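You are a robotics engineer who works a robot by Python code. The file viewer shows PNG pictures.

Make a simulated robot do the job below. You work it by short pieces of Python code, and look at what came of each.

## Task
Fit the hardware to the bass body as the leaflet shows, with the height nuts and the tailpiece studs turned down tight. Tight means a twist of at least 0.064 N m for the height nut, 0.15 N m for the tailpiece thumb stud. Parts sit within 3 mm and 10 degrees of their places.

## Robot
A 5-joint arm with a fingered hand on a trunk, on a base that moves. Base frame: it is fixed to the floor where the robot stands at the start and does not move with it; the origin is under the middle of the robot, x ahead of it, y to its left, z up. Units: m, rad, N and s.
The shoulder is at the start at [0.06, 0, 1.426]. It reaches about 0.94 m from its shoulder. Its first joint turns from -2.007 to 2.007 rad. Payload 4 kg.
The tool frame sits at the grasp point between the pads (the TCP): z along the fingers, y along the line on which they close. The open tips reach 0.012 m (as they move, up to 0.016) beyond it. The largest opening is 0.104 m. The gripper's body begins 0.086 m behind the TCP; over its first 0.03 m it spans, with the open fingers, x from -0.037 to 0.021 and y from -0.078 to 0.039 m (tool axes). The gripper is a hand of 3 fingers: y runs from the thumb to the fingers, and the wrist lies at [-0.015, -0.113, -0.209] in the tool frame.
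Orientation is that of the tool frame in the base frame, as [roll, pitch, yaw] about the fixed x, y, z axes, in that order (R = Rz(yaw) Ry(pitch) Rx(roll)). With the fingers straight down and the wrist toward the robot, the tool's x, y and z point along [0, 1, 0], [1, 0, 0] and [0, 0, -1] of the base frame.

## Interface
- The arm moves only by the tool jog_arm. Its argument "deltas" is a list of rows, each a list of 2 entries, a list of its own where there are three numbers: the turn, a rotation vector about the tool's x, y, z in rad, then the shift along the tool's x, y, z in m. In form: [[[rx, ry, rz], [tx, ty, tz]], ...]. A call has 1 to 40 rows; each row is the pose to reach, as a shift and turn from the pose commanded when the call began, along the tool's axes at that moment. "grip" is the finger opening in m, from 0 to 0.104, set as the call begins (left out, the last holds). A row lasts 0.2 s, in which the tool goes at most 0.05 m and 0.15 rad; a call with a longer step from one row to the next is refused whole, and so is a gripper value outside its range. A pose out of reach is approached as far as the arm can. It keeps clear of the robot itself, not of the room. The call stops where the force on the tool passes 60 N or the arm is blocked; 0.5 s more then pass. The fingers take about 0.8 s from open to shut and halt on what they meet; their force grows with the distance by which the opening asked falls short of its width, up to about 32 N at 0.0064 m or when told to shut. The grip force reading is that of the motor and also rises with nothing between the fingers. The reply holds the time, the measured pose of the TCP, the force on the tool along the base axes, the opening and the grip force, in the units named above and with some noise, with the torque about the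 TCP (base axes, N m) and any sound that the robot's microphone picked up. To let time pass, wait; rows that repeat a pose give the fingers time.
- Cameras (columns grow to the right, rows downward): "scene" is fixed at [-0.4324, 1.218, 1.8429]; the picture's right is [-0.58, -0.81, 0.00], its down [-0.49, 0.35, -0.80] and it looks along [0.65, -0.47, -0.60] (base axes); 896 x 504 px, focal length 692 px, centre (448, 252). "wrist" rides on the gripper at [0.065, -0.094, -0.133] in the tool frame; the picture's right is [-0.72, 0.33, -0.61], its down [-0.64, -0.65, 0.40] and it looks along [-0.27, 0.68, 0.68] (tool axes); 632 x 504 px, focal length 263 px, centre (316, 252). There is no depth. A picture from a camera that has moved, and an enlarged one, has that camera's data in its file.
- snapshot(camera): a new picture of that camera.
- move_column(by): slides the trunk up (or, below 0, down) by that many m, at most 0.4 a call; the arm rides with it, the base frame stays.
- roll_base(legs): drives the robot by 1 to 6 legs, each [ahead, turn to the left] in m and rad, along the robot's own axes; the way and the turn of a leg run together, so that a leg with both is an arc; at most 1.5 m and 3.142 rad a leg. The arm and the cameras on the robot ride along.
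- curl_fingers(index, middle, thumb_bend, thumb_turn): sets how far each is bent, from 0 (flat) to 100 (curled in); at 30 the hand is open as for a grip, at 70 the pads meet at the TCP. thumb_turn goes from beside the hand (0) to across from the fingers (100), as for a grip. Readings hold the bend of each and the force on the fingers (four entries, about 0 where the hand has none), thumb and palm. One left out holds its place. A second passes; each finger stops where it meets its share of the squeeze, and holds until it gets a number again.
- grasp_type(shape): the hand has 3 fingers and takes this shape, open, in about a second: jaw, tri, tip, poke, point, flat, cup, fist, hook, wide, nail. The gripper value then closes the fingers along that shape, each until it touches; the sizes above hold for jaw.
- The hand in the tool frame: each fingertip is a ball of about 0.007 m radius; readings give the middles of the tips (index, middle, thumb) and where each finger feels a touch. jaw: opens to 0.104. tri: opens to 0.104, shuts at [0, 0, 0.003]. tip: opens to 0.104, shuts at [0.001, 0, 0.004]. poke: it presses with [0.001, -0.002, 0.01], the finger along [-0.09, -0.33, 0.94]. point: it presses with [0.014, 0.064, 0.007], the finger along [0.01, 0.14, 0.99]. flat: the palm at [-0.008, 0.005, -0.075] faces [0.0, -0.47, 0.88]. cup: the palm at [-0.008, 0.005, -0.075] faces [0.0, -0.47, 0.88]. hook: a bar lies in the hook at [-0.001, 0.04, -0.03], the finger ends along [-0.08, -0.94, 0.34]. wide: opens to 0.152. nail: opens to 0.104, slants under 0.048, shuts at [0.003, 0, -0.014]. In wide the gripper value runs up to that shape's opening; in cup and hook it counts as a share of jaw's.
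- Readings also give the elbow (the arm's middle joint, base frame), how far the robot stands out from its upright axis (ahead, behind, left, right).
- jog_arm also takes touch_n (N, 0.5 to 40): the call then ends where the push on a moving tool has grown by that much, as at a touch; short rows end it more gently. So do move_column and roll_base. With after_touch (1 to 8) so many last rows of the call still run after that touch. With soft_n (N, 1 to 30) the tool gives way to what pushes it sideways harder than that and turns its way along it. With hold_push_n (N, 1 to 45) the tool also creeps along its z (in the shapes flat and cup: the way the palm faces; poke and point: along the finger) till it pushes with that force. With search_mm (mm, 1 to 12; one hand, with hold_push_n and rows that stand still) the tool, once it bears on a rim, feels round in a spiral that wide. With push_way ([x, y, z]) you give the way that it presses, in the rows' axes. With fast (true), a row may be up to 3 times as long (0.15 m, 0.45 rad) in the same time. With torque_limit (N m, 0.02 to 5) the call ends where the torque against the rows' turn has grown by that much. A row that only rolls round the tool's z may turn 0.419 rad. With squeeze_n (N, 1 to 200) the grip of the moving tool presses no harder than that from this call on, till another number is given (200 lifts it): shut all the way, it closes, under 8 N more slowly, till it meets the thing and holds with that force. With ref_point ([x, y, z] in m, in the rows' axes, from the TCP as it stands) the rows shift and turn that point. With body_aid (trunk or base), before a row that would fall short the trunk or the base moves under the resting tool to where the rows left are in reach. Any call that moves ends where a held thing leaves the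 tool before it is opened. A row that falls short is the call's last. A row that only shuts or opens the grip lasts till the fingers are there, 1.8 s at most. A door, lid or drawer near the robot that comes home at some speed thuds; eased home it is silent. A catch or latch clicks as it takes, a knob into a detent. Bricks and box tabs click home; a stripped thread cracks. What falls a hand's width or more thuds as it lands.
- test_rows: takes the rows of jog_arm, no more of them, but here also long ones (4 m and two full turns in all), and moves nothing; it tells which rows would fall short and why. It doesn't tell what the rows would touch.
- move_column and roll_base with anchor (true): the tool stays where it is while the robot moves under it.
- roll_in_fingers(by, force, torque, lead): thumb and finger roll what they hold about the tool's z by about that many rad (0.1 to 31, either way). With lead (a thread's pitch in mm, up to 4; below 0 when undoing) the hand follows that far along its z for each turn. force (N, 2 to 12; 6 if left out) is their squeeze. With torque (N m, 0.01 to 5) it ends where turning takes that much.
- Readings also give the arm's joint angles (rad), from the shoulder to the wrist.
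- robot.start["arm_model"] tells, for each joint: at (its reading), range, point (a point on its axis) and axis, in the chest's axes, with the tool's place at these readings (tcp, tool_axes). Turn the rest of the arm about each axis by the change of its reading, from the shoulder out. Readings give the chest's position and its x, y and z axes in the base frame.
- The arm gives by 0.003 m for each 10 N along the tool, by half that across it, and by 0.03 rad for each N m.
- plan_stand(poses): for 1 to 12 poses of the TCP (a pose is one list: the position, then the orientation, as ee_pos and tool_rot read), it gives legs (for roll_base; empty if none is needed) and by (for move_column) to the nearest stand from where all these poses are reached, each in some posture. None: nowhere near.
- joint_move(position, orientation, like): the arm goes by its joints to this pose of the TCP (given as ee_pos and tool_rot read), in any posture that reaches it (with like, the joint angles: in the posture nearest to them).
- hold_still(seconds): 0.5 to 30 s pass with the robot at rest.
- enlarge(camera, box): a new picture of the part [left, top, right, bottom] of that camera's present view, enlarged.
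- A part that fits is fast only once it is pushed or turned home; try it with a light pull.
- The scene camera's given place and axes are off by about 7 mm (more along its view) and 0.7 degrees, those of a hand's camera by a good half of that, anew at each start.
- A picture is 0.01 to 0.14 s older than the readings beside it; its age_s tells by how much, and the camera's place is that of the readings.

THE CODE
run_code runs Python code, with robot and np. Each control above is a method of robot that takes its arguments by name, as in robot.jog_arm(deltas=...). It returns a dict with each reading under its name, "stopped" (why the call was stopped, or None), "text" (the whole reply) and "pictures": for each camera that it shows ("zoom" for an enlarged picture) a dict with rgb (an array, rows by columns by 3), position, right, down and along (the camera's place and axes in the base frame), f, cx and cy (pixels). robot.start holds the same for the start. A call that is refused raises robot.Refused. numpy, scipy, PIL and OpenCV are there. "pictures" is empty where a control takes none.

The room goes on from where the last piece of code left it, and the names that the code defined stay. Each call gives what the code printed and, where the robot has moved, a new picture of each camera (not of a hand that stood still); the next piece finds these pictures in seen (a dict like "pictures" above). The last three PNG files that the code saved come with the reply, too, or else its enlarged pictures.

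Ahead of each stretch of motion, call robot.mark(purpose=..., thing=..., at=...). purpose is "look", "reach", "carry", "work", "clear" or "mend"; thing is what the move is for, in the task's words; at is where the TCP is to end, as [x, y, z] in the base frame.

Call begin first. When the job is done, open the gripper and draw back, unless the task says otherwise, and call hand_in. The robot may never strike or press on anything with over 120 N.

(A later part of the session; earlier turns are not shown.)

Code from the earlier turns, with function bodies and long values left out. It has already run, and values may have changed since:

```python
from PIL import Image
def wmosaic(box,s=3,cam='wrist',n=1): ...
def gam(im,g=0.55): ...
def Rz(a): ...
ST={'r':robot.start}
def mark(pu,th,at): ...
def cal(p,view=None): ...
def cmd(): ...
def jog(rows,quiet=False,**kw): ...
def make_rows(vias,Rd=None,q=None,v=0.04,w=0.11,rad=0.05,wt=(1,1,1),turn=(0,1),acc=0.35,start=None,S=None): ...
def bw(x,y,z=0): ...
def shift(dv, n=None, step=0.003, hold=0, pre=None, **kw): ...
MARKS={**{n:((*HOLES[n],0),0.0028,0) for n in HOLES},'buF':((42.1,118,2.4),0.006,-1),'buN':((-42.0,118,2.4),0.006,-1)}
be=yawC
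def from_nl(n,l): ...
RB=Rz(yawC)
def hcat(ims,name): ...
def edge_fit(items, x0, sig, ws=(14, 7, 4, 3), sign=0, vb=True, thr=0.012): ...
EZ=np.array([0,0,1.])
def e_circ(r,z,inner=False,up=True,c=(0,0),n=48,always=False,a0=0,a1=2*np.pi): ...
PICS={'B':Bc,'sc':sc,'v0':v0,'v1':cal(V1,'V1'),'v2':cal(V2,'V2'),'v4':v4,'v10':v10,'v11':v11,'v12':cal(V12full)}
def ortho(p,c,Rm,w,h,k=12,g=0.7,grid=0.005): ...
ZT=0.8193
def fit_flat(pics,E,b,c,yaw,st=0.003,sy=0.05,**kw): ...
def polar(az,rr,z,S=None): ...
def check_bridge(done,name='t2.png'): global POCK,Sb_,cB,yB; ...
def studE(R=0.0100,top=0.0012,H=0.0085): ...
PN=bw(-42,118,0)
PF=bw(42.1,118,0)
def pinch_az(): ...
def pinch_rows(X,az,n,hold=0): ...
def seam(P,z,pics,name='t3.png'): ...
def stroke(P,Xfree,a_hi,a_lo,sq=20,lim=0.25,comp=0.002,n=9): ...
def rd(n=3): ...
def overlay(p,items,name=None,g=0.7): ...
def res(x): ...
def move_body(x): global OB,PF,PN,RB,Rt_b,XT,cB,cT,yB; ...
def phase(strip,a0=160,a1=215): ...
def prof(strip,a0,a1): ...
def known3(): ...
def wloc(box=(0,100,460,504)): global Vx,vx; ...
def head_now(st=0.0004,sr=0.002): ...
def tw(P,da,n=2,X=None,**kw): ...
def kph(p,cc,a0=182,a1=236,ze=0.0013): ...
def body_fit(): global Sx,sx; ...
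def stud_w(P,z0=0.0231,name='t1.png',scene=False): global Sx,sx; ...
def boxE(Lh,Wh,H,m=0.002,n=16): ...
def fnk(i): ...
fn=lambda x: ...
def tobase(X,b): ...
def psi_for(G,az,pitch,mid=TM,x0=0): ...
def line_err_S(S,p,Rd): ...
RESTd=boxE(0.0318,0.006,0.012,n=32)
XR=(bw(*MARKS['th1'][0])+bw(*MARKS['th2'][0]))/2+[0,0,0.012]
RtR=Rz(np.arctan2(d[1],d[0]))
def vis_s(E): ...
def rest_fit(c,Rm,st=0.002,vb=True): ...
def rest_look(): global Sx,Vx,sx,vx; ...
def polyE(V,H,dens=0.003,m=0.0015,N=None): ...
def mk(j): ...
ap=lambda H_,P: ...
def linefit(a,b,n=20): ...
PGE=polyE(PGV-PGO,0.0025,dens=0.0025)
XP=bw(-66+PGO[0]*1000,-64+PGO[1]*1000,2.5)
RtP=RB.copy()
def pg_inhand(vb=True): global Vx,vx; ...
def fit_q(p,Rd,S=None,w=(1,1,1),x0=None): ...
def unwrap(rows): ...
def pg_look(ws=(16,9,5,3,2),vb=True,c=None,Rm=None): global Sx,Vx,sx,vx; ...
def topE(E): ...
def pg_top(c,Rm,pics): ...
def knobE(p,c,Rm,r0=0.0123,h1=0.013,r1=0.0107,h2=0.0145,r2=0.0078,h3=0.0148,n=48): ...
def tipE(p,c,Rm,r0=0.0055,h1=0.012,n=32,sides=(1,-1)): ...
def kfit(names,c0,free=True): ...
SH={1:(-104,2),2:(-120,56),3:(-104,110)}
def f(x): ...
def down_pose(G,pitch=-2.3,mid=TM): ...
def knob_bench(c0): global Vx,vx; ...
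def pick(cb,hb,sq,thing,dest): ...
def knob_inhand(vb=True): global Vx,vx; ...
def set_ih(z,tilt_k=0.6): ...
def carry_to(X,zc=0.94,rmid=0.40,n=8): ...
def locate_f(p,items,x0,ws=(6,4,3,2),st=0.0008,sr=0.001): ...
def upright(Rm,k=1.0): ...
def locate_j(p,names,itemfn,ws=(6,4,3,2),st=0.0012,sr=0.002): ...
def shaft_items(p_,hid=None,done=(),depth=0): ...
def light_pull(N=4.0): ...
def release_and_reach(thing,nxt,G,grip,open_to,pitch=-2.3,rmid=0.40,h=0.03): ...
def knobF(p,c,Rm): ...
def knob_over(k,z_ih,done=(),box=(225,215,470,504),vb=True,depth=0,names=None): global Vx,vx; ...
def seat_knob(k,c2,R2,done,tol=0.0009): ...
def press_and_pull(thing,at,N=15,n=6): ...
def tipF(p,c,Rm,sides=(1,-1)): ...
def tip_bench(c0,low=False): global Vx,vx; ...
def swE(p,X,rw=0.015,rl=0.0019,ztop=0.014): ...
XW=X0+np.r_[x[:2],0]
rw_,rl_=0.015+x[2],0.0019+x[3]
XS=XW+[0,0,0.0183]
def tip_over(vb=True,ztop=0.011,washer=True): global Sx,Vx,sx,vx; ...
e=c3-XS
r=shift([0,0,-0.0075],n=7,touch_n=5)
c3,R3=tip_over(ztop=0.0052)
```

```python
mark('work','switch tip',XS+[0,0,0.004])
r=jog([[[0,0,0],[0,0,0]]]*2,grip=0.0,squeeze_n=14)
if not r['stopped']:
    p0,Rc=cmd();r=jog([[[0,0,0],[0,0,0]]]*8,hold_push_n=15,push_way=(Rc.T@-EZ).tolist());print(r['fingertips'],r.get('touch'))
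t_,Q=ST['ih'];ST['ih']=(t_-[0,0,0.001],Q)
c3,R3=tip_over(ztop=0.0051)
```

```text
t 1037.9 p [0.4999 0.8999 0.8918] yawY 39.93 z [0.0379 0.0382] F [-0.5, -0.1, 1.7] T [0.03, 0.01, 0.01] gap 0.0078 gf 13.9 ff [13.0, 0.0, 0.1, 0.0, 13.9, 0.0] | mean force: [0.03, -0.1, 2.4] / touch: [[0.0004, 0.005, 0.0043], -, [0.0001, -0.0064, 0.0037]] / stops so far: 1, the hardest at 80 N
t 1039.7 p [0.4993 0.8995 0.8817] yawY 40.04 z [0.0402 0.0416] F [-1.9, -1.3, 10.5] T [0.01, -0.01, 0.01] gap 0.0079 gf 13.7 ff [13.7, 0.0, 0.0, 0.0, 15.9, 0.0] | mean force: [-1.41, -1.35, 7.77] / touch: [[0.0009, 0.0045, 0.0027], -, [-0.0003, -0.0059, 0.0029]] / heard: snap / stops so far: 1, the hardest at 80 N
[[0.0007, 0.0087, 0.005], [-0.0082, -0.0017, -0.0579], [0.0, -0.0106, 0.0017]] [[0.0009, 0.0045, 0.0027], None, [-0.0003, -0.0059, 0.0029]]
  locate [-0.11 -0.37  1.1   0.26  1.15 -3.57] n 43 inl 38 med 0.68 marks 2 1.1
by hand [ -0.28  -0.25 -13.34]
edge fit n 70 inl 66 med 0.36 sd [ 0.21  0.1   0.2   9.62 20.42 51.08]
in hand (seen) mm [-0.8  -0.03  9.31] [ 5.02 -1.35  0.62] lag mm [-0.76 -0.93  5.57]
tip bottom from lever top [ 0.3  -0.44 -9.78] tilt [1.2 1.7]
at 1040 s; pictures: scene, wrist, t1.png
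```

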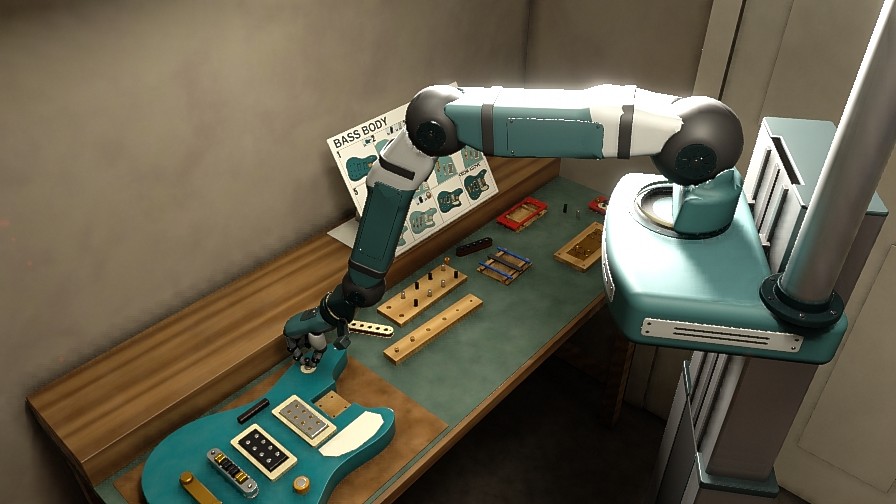

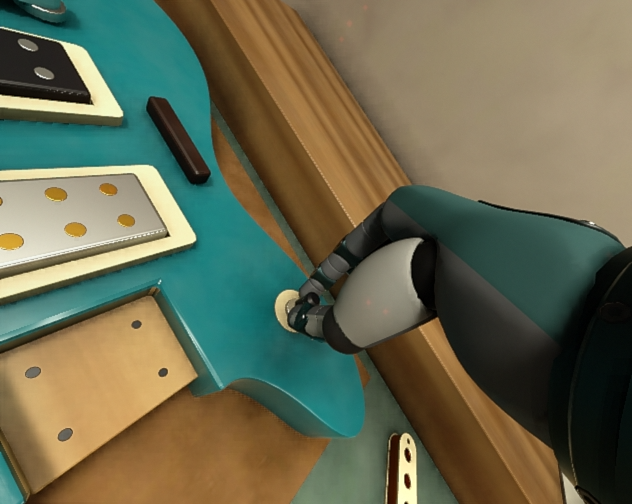

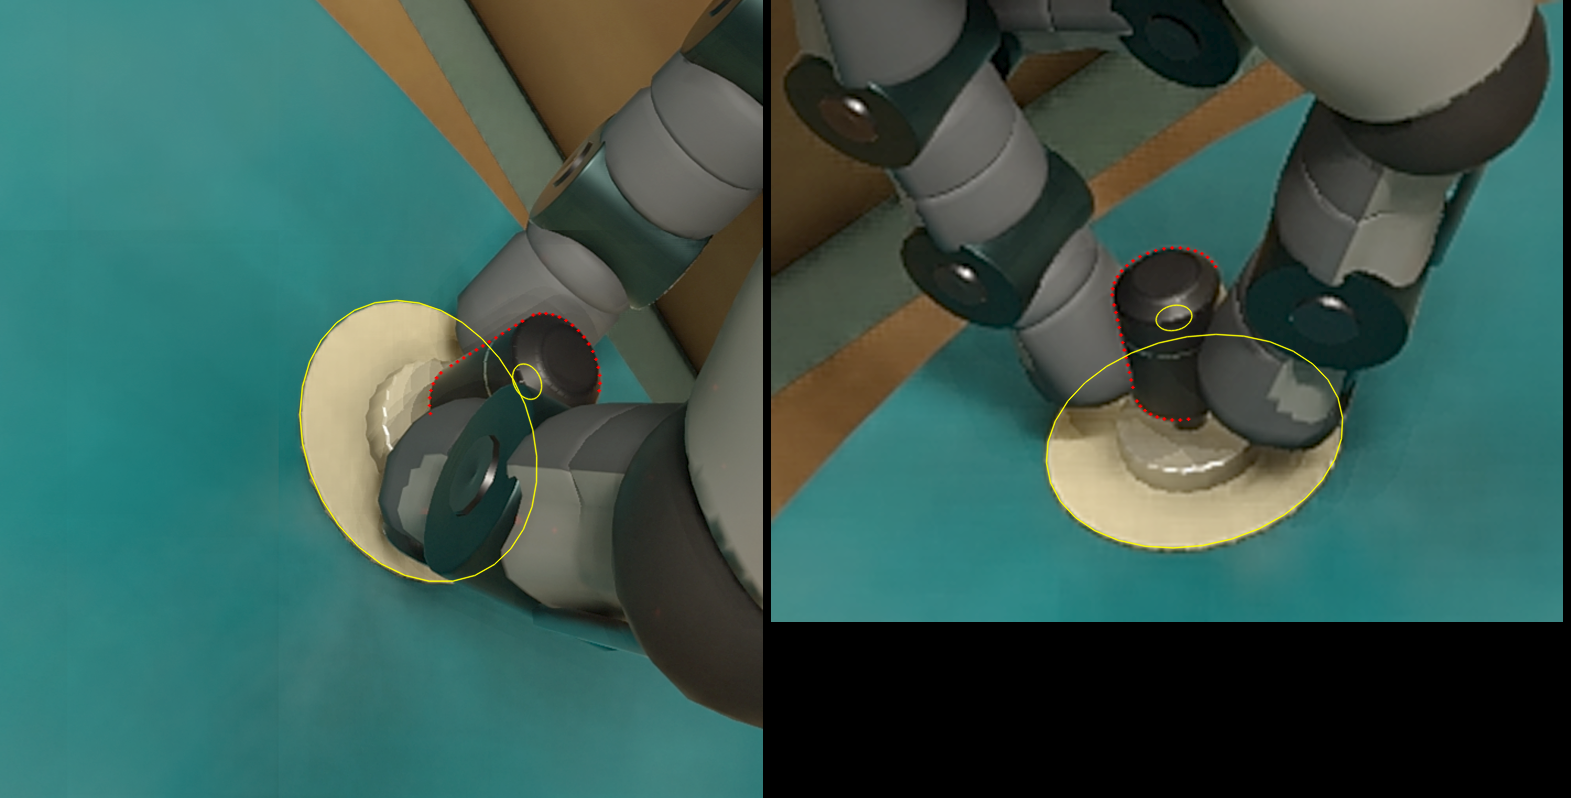

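```python
print(ST['r']['t'], ST['r']['contact_force'])
r=shift([0,0,0.0092],n=4,hold=3);print('pull',r.get('mean force'),r.get('touch'))
t_,Q=ST['ih'];ST['ih']=(t_+[0,0,0.0012],Q)
c3,R3=tip_over(ztop=0.0051)
```

```text
1039.7 [-1.9, -1.3, 10.5]
t 1041.2 p [0.5003 0.8997 0.8844] yawY 40.22 z [0.0376 0.037 ] F [-2.2, -0.5, -3.6] T [0.0, 0.0, 0.0] gap 0.0075 gf 14.1 ff [12.1, 0.0, 0.0, 0.0, 13.2, 0.0] | mean force: [-1.3, 0.07, -3.19] / touch: [[0.0014, 0.0045, 0.003], -, [0.0003, -0.0056, 0.0033]] / stops so far: 1, the hardest at 80 N
pull [-1.3, 0.07, -3.19] [[0.0014, 0.0045, 0.003], None, [0.0003, -0.0056, 0.0033]]
  locate [ 1.88  0.03 -0.48  0.73  0.75 -2.22] n 42 inl 42 med 0.2 marks 3 1.3
by hand [ 0.79 -0.56 -8.61]
edge fit n 73 inl 71 med 0.2 sd [ 0.17  0.08  0.17  7.76 16.   50.52]
in hand (seen) mm [ 0.04 -0.59 10.96] [ 3.65 -0.45  0.42] lag mm [-0.3  -1.06 -1.27]
tip bottom from lever top [-0.04 -0.02 -9.09] tilt [0.4 0.5]
at 1041 s; pictures: scene, wrist, t1.png
```

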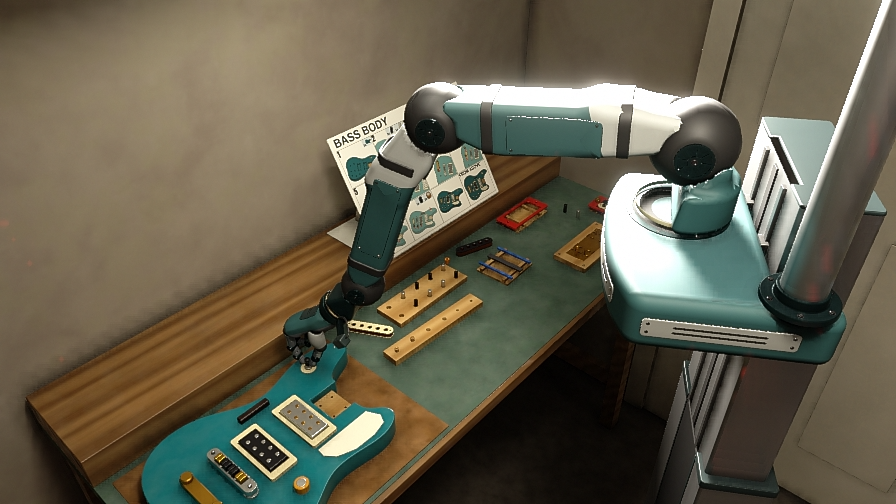

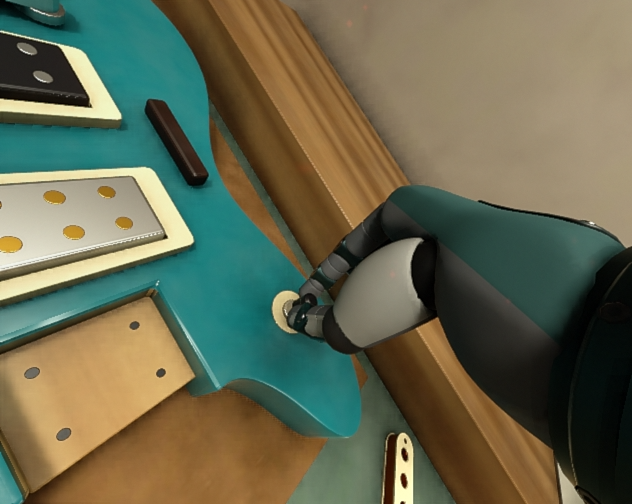

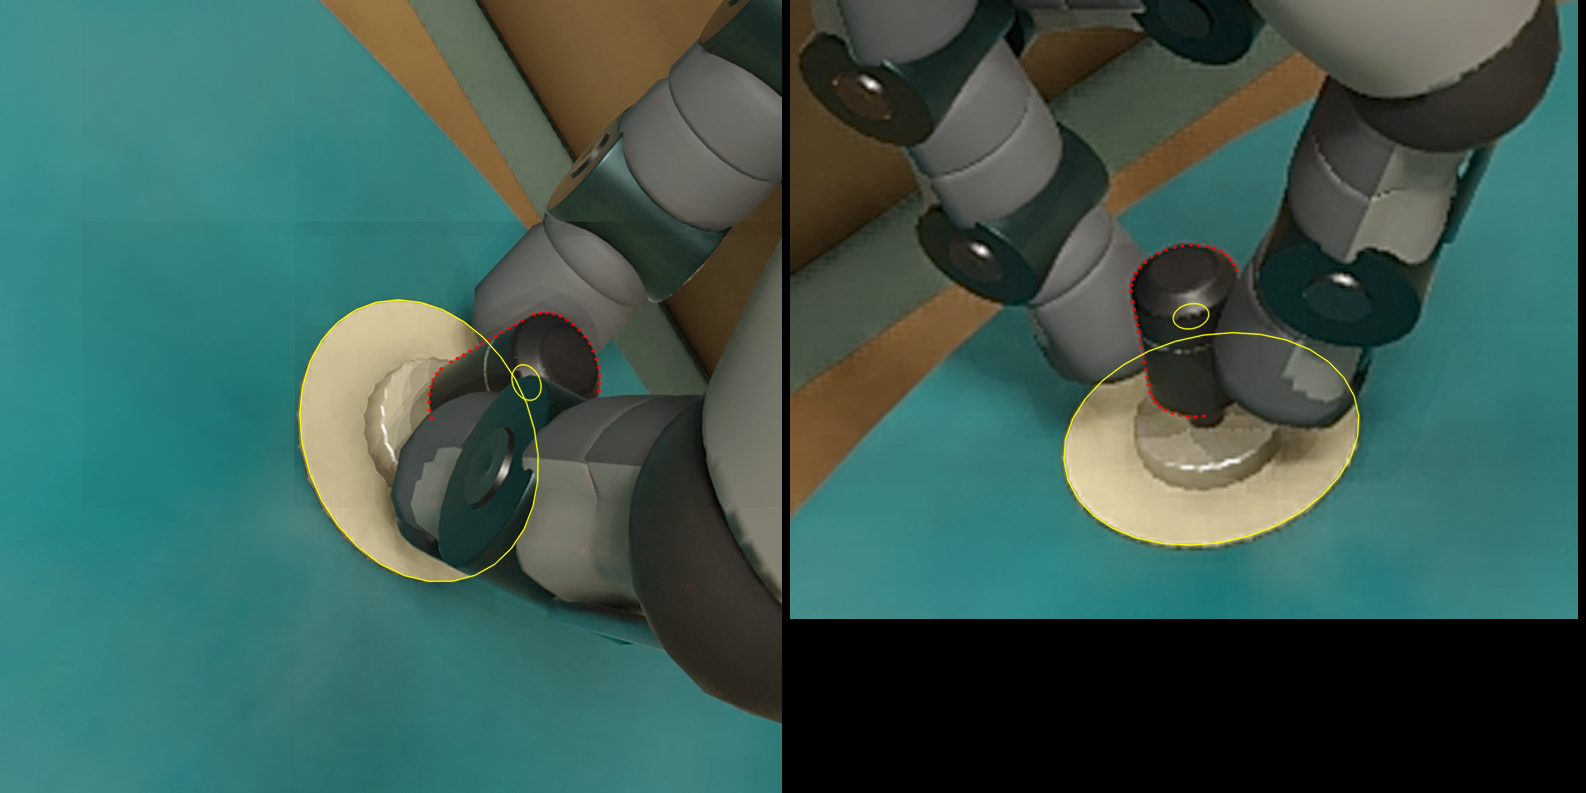

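```python
p0,Rc=cmd();END=polar(30,0.40,1.04)
mark('clear','switch tip',END)
r=jog([[[0,0,0],(Rc.T@np.array([0,0,z])).tolist()] for z in(-0.0012,-0.0012,0.004,0.016,0.035)],grip=0.026,squeeze_n=200)
if not r['stopped'] and max(r['finger forces'])<2:
    p0,Rc=cmd();rows=make_rows([p0+[0,0,0.06],END],q=[0,0],v=0.04,rad=0.04);t=robot.test_rows(deltas=rows)['text'];print(len(rows),t)
    if t.startswith('every'): r=jog(rows,grip=0.09)
```

```text
t 1042.7 p [0.5005 0.8986 0.9204] yawY 40.22 z [0.0363 0.0385] F [-0.1, -0.3, -0.3] T [0.0, 0.02, -0.01] gap 0.0264 gf 0.1 ff [0.1, 0.1, 0.1, 0.0, 0.0, 0.0] | stops so far: 1, the hardest at 80 N
9 every row is in reach
fingertips at the last pose, as now bent (base frame): [[0.353, 0.787, 1.036], [0.341, 0.764, 1.09], [0.322, 0.759, 1.037]]
t 1045.0 p [0.3383 0.7744 1.0415] yawY 41.55 z [0.0029 0.0052] F [0.0, 0.0, 0.4] T [-0.03, 0.01, -0.02] gap 0.0913 gf 0.0 ff [0.0, 0.0, 0.0, 0.0, 0.0, 0.0] | stops so far: 1, the hardest at 80 N
at 1045 s; pictures: scene, wrist
```

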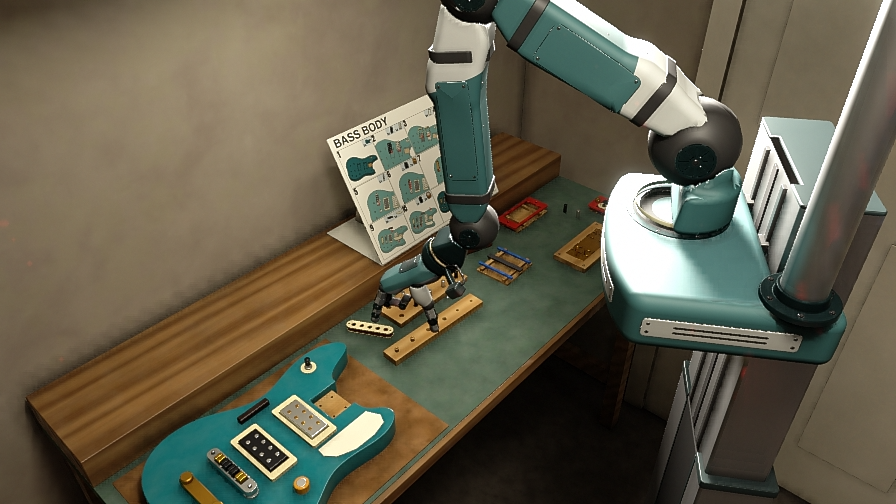

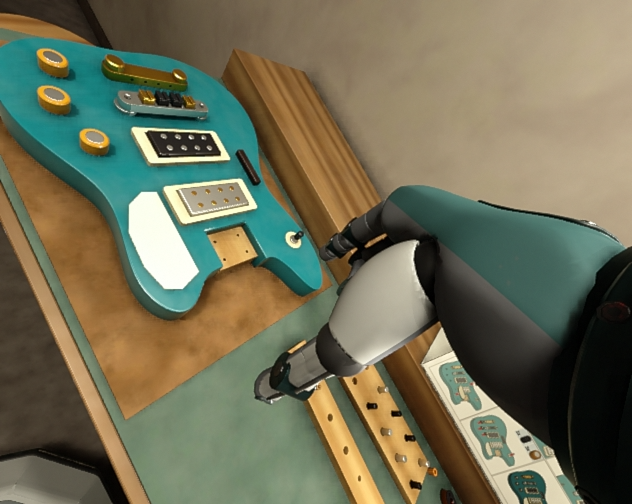

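```python
dB_=body_fit()
Vx=wmosaic([20,30,335,300],s=6)
vx,it=locate_j(Vx,[n for n in MARKS if n.startswith(('dB','dN'))],lambda q:[(topE(PGE),XP,RtP,0.0004),(e_circ(rw_,0.0006,n=60,always=True),XW,np.eye(3),0.00005)])
Sx=wmosaic([130,335,410,504],s=6,cam='scene',n=2);sx=cal(Sx)
for k in SH:
    X=bw(*SH[k],2);x=edge_fit([(vx,lambda x:(knobF(vx,X,np.eye(3)),X+[0,0,x[0]],np.eye(3),0.0001))],[0.0],np.array([0.002]),ws=(6,4,3),vb=False);print('knob',k,'above nut mm',np.round(x*1000,2))
X=XW+[0,0,0.009];x=edge_fit([(p_,(lambda p_:(lambda x:(tipF(p_,X,np.eye(3)),X+x,np.eye(3),0.0001)))(p_)) for p_ in(vx,sx)],np.zeros(3),np.array([0.002]*3),ws=(6,4,3),sign=1,vb=False);print('tip',np.round(x*1000,2))
x=edge_fit([(p_,lambda x:(RESTd,XR+x,RtR,0.002)) for p_ in(vx,sx)],np.zeros(3),np.array([0.002]*3),ws=(6,4,3),sign=1,vb=False);print('rest',np.round(RB.T@x*1000,2))
hcat([gam(Vx['rgb'],0.7)],'t2.png');hcat([gam(Sx['rgb'],0.75)],'t3.png')
```

```text
16 body moved [ 0.   -0.03  0.41] res max, med 0.14 0.04
  locate [ 0.25  0.49 -0.85 -0.05  1.33  0.06] n 162 inl 144 med 0.19 marks 16 0.7
knob 1 above nut mm [0.18]
knob 2 above nut mm [0.32]
knob 3 above nut mm [0.47]
tip [0.18 0.   0.12]
rest [0.19 0.05 0.33]
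at 1045 s; pictures: t2.png, t3.png
```

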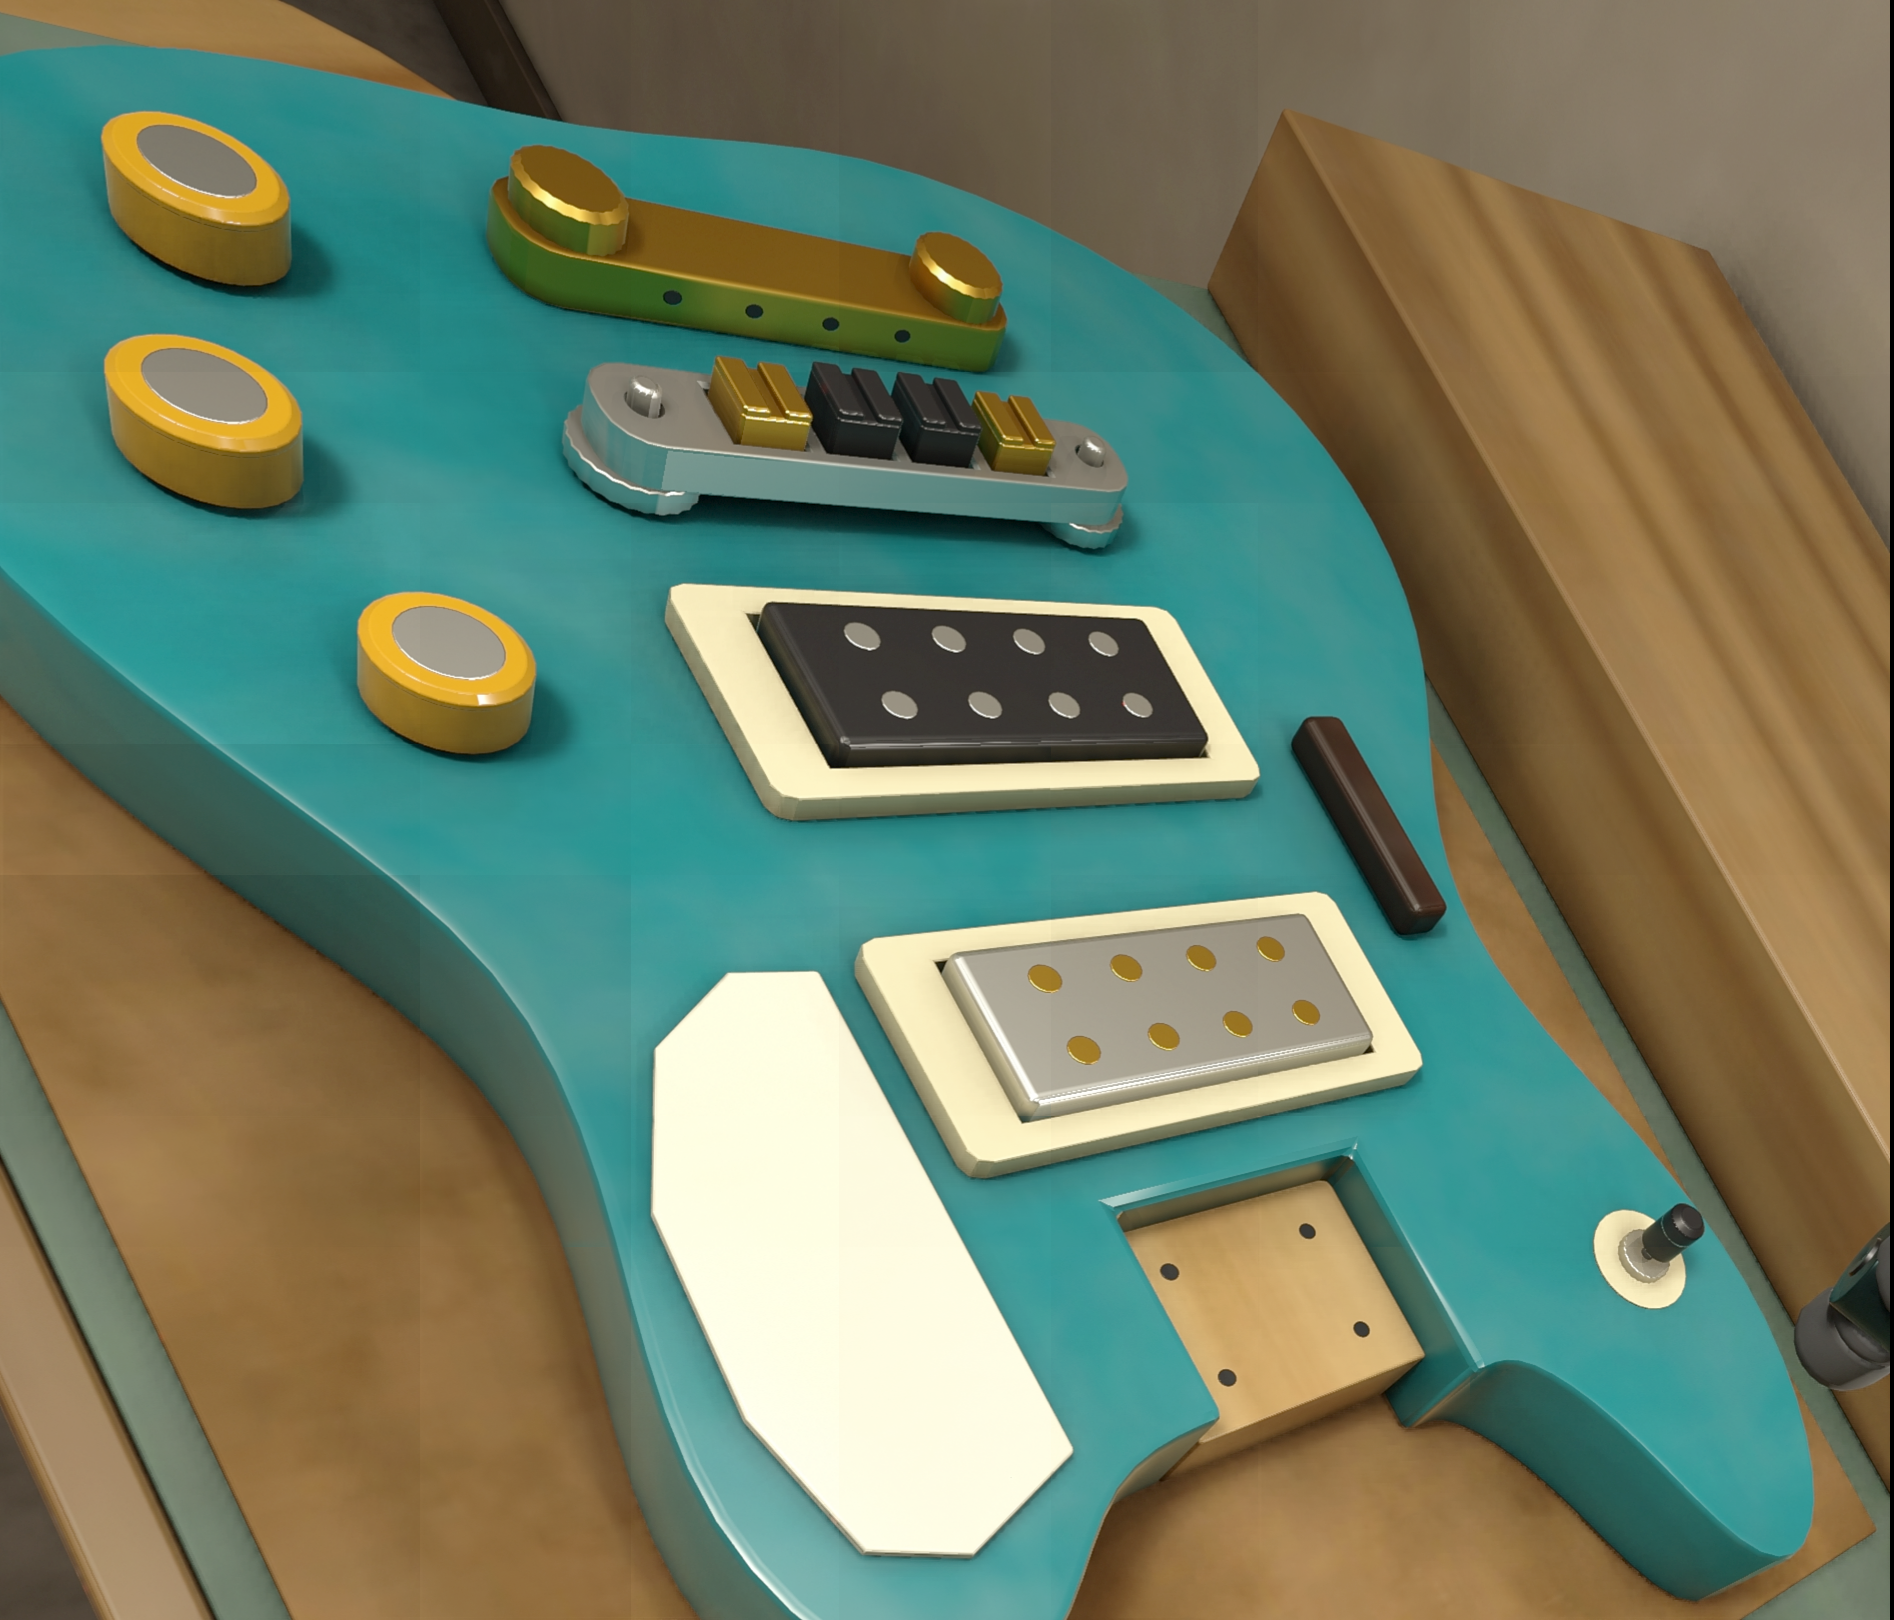

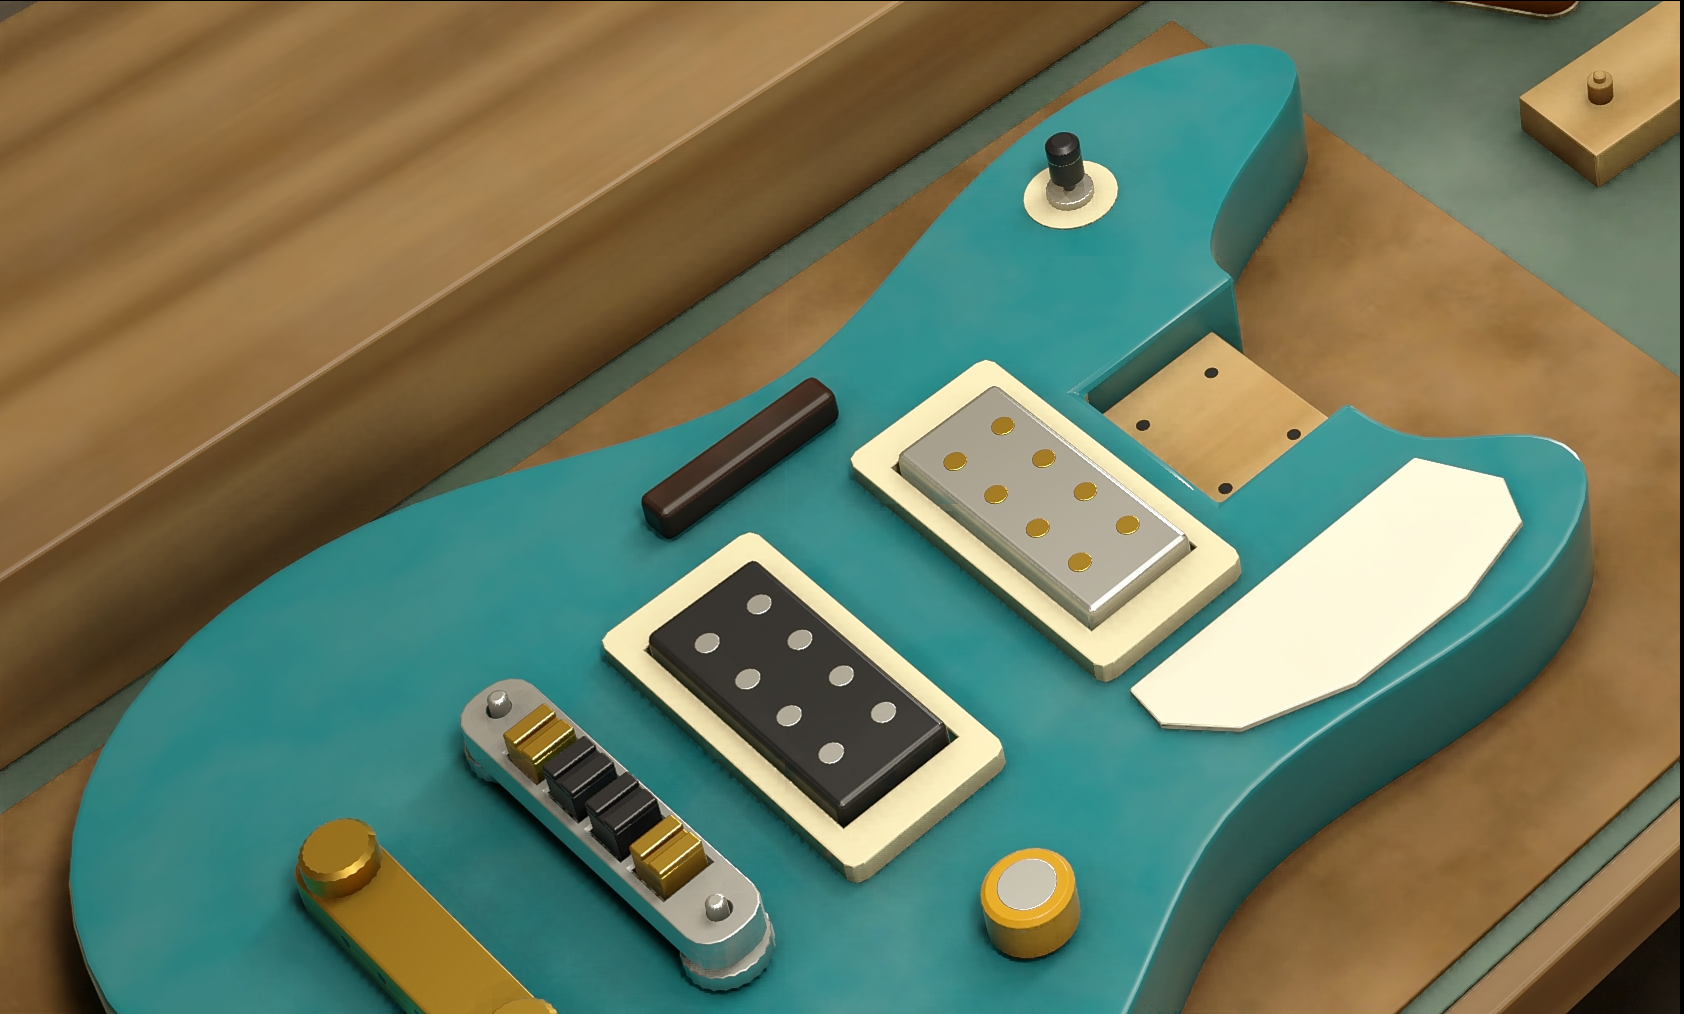

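```python
E=studE(0.0101,0.0012,0.009)
for nm_,P in(('far',PF),('near',PN)):
    x=edge_fit([(vx,lambda x:(E,P+[0,0,0.0231+x[0]],np.eye(3),0.0004))],[0.0],np.array([0.002]),ws=(5,3,2),vb=False)
    cc,_=fit_flat([vx],E,0.0004,P+EZ*0.0231,0,st=0.0003,sy=1e-4,ws=(4,3,2),vb=False);ph,am,k=kph(vx,cc);print(nm_,'top',round(23.1+x[0]*1000,2),'phase %.1f (%.1f)'%(ph,am))
check_bridge({1:15,2:17,3:17,4:15},name='t1.png')
now=cal(wmosaic([330,190,620,400],s=3,cam='scene',n=2));old=PICS['sc']
def flat(p_): return ortho(p_,np.r_[from_nl(0.60,0.26)[:2],ZT+0.008],Rz(be+np.pi/2),0.92,0.42,k=2,g=0.75,grid=0)
Image.fromarray(np.vstack([flat(old),flat(now)])).save('t2.png')
```

```text
far top 23.12 phase -5.6 (4.4)
near top 23.08 phase 3.3 (4.8)
edge fit n 175 inl 162 med 0.32 sd [0.07 0.04 1.01]
bridge [-0.0983 61.9265 20.    ] 0.5501327586251181
at 1045 s; pictures: t1.png, t2.png
```

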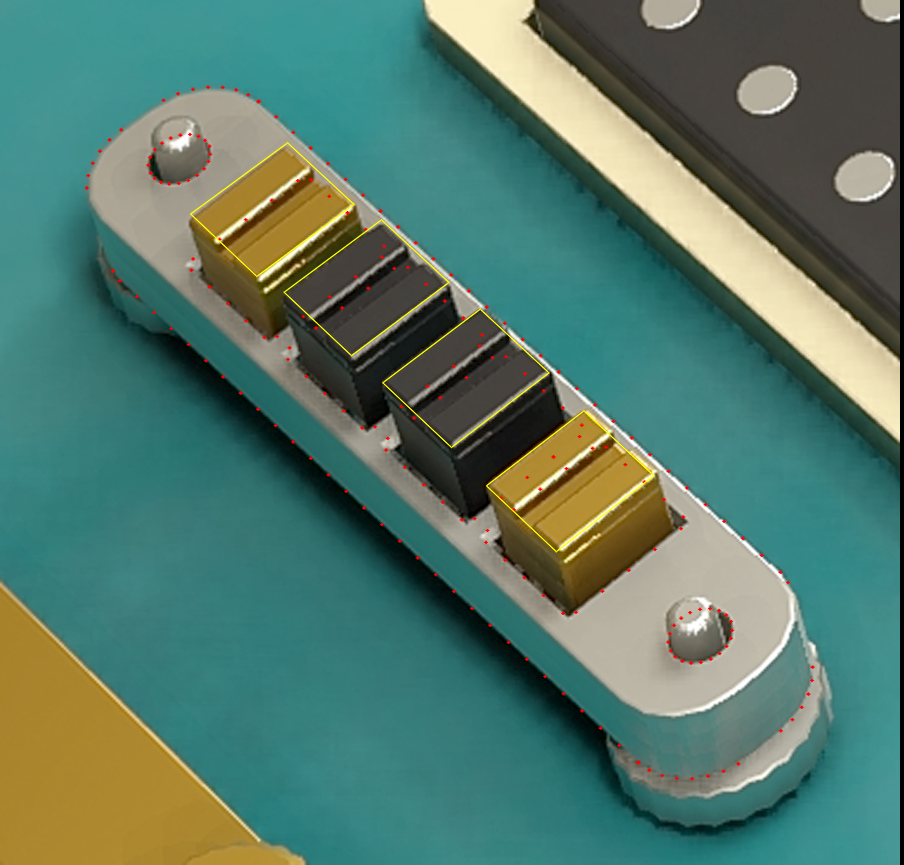

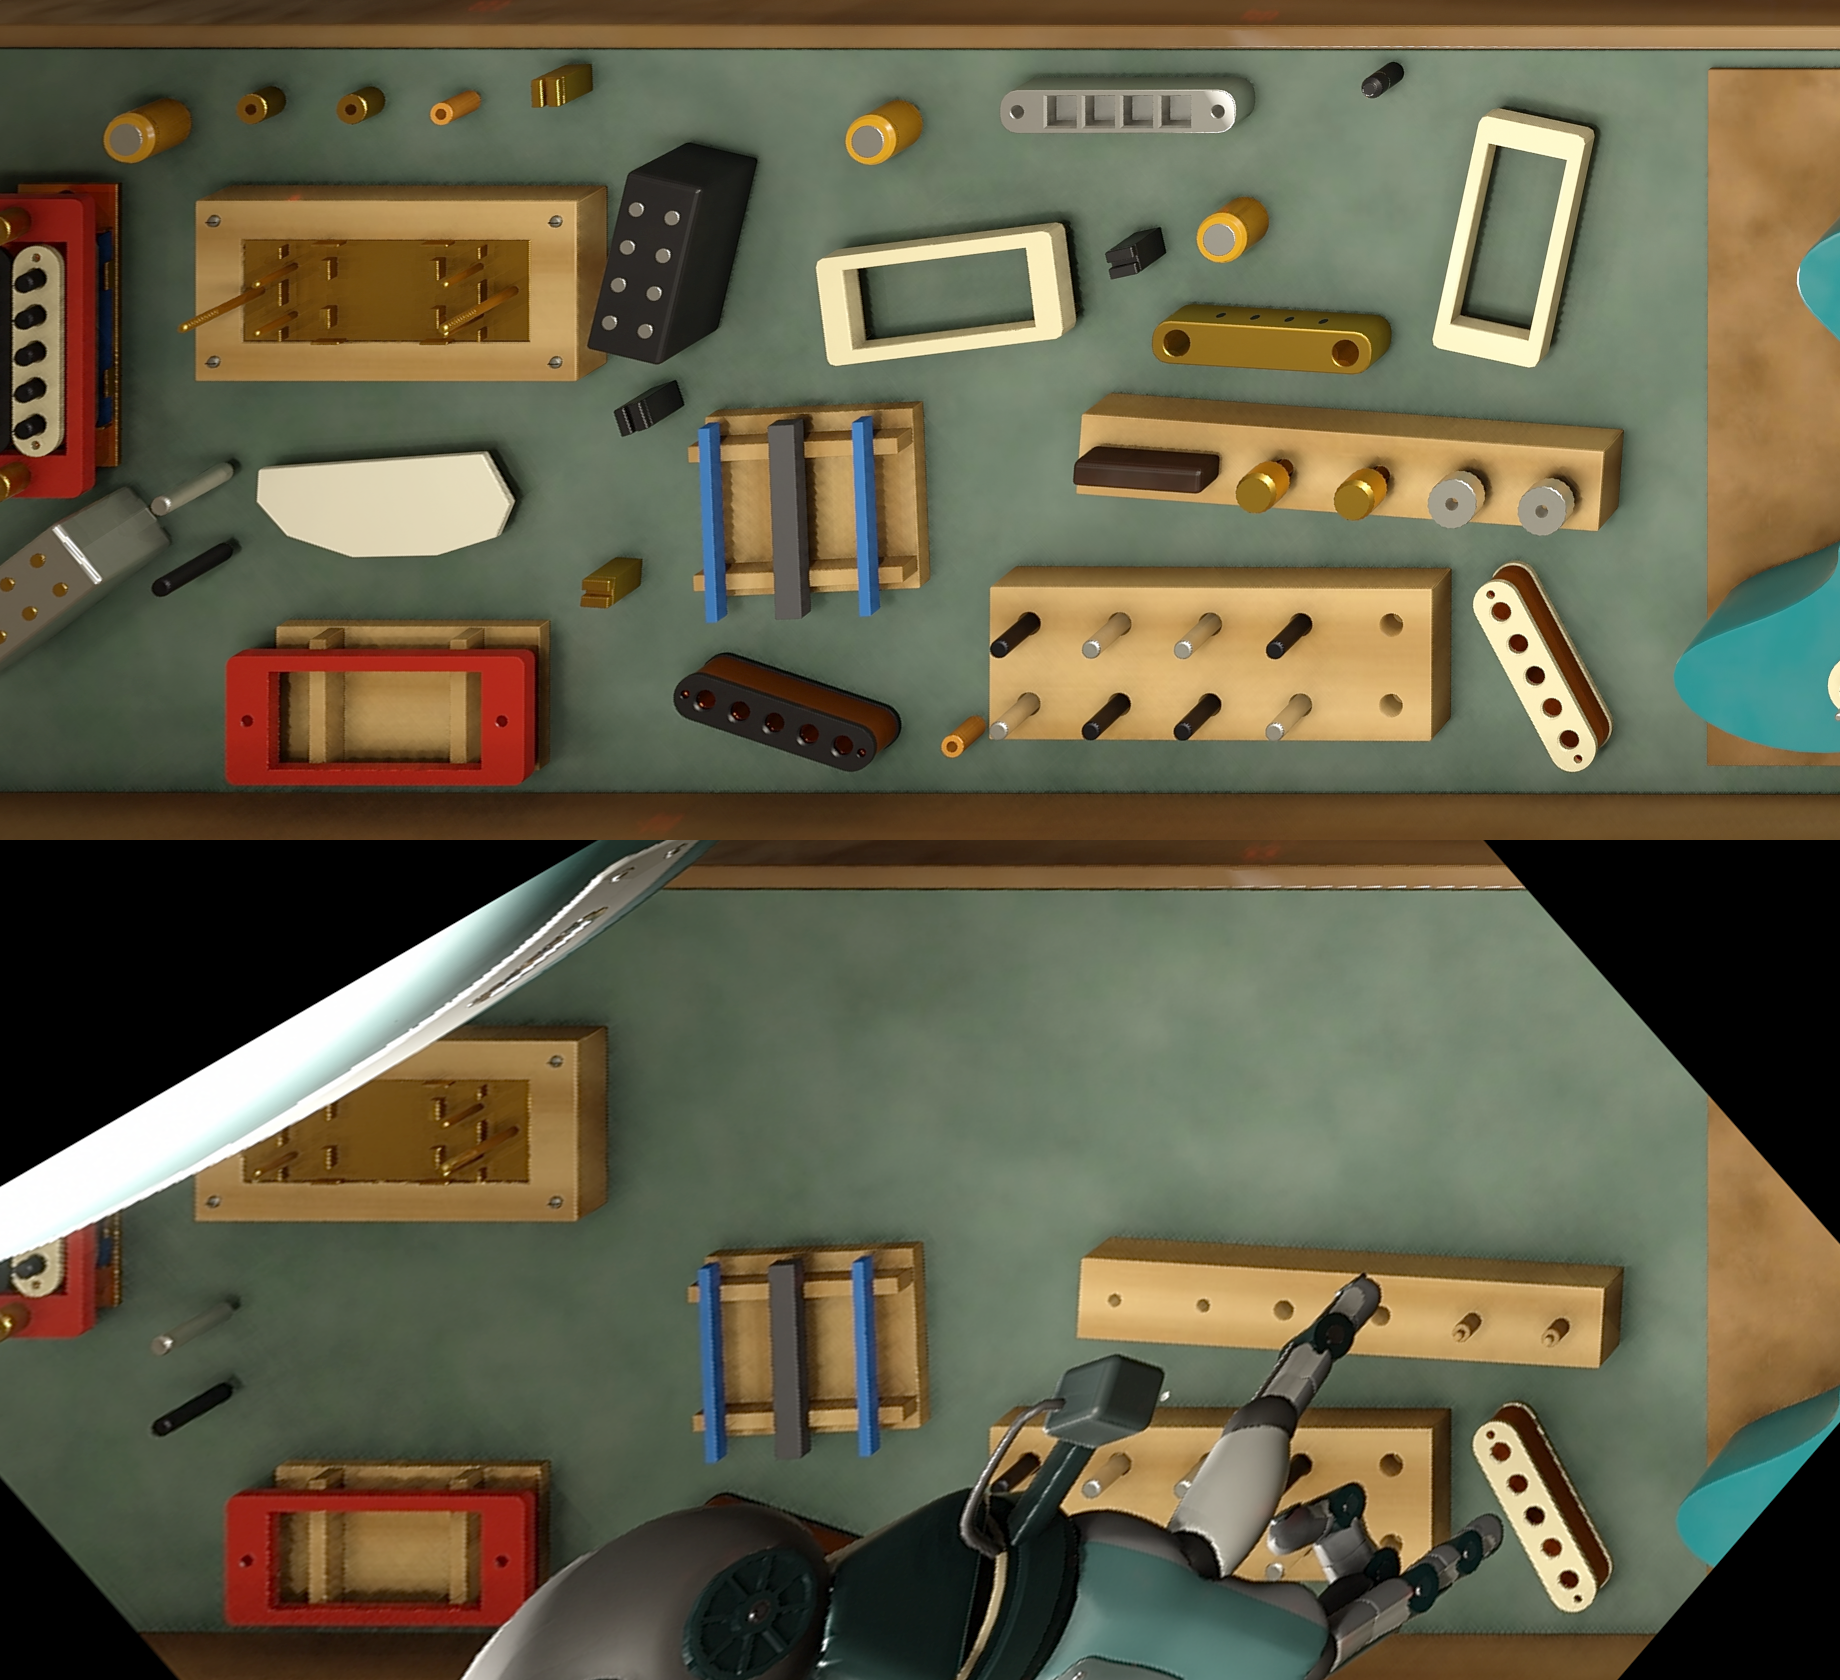

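```python
from PIL import Image
r = robot.snapshot(camera="scene")
Image.fromarray(r["pictures"]["scene"]["rgb"]).save("/tmp/final_scene.png")
r2 = robot.snapshot(camera="wrist")
Image.fromarray(r2["pictures"]["wrist"]["rgb"]).save("/tmp/final_wrist.png")
print(r2["text"][:1500])
```

```text
taken
at 1045 s; pictures: final_scene.png, final_wrist.png
```

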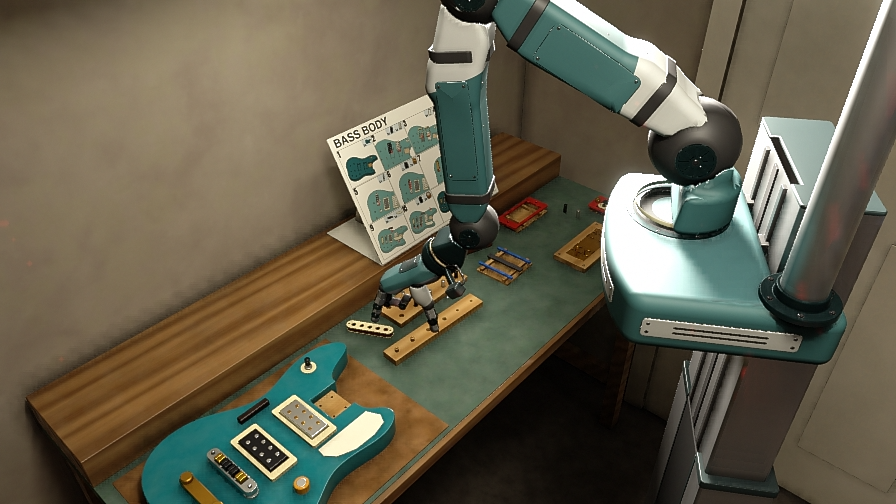

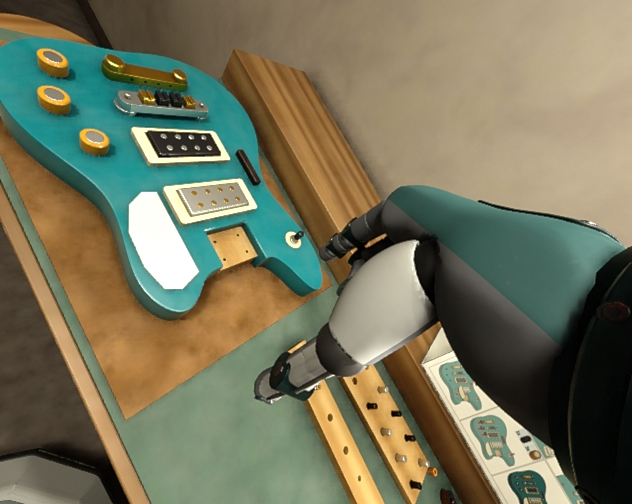

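Request:
hand_in()

```text
Handed in.
```

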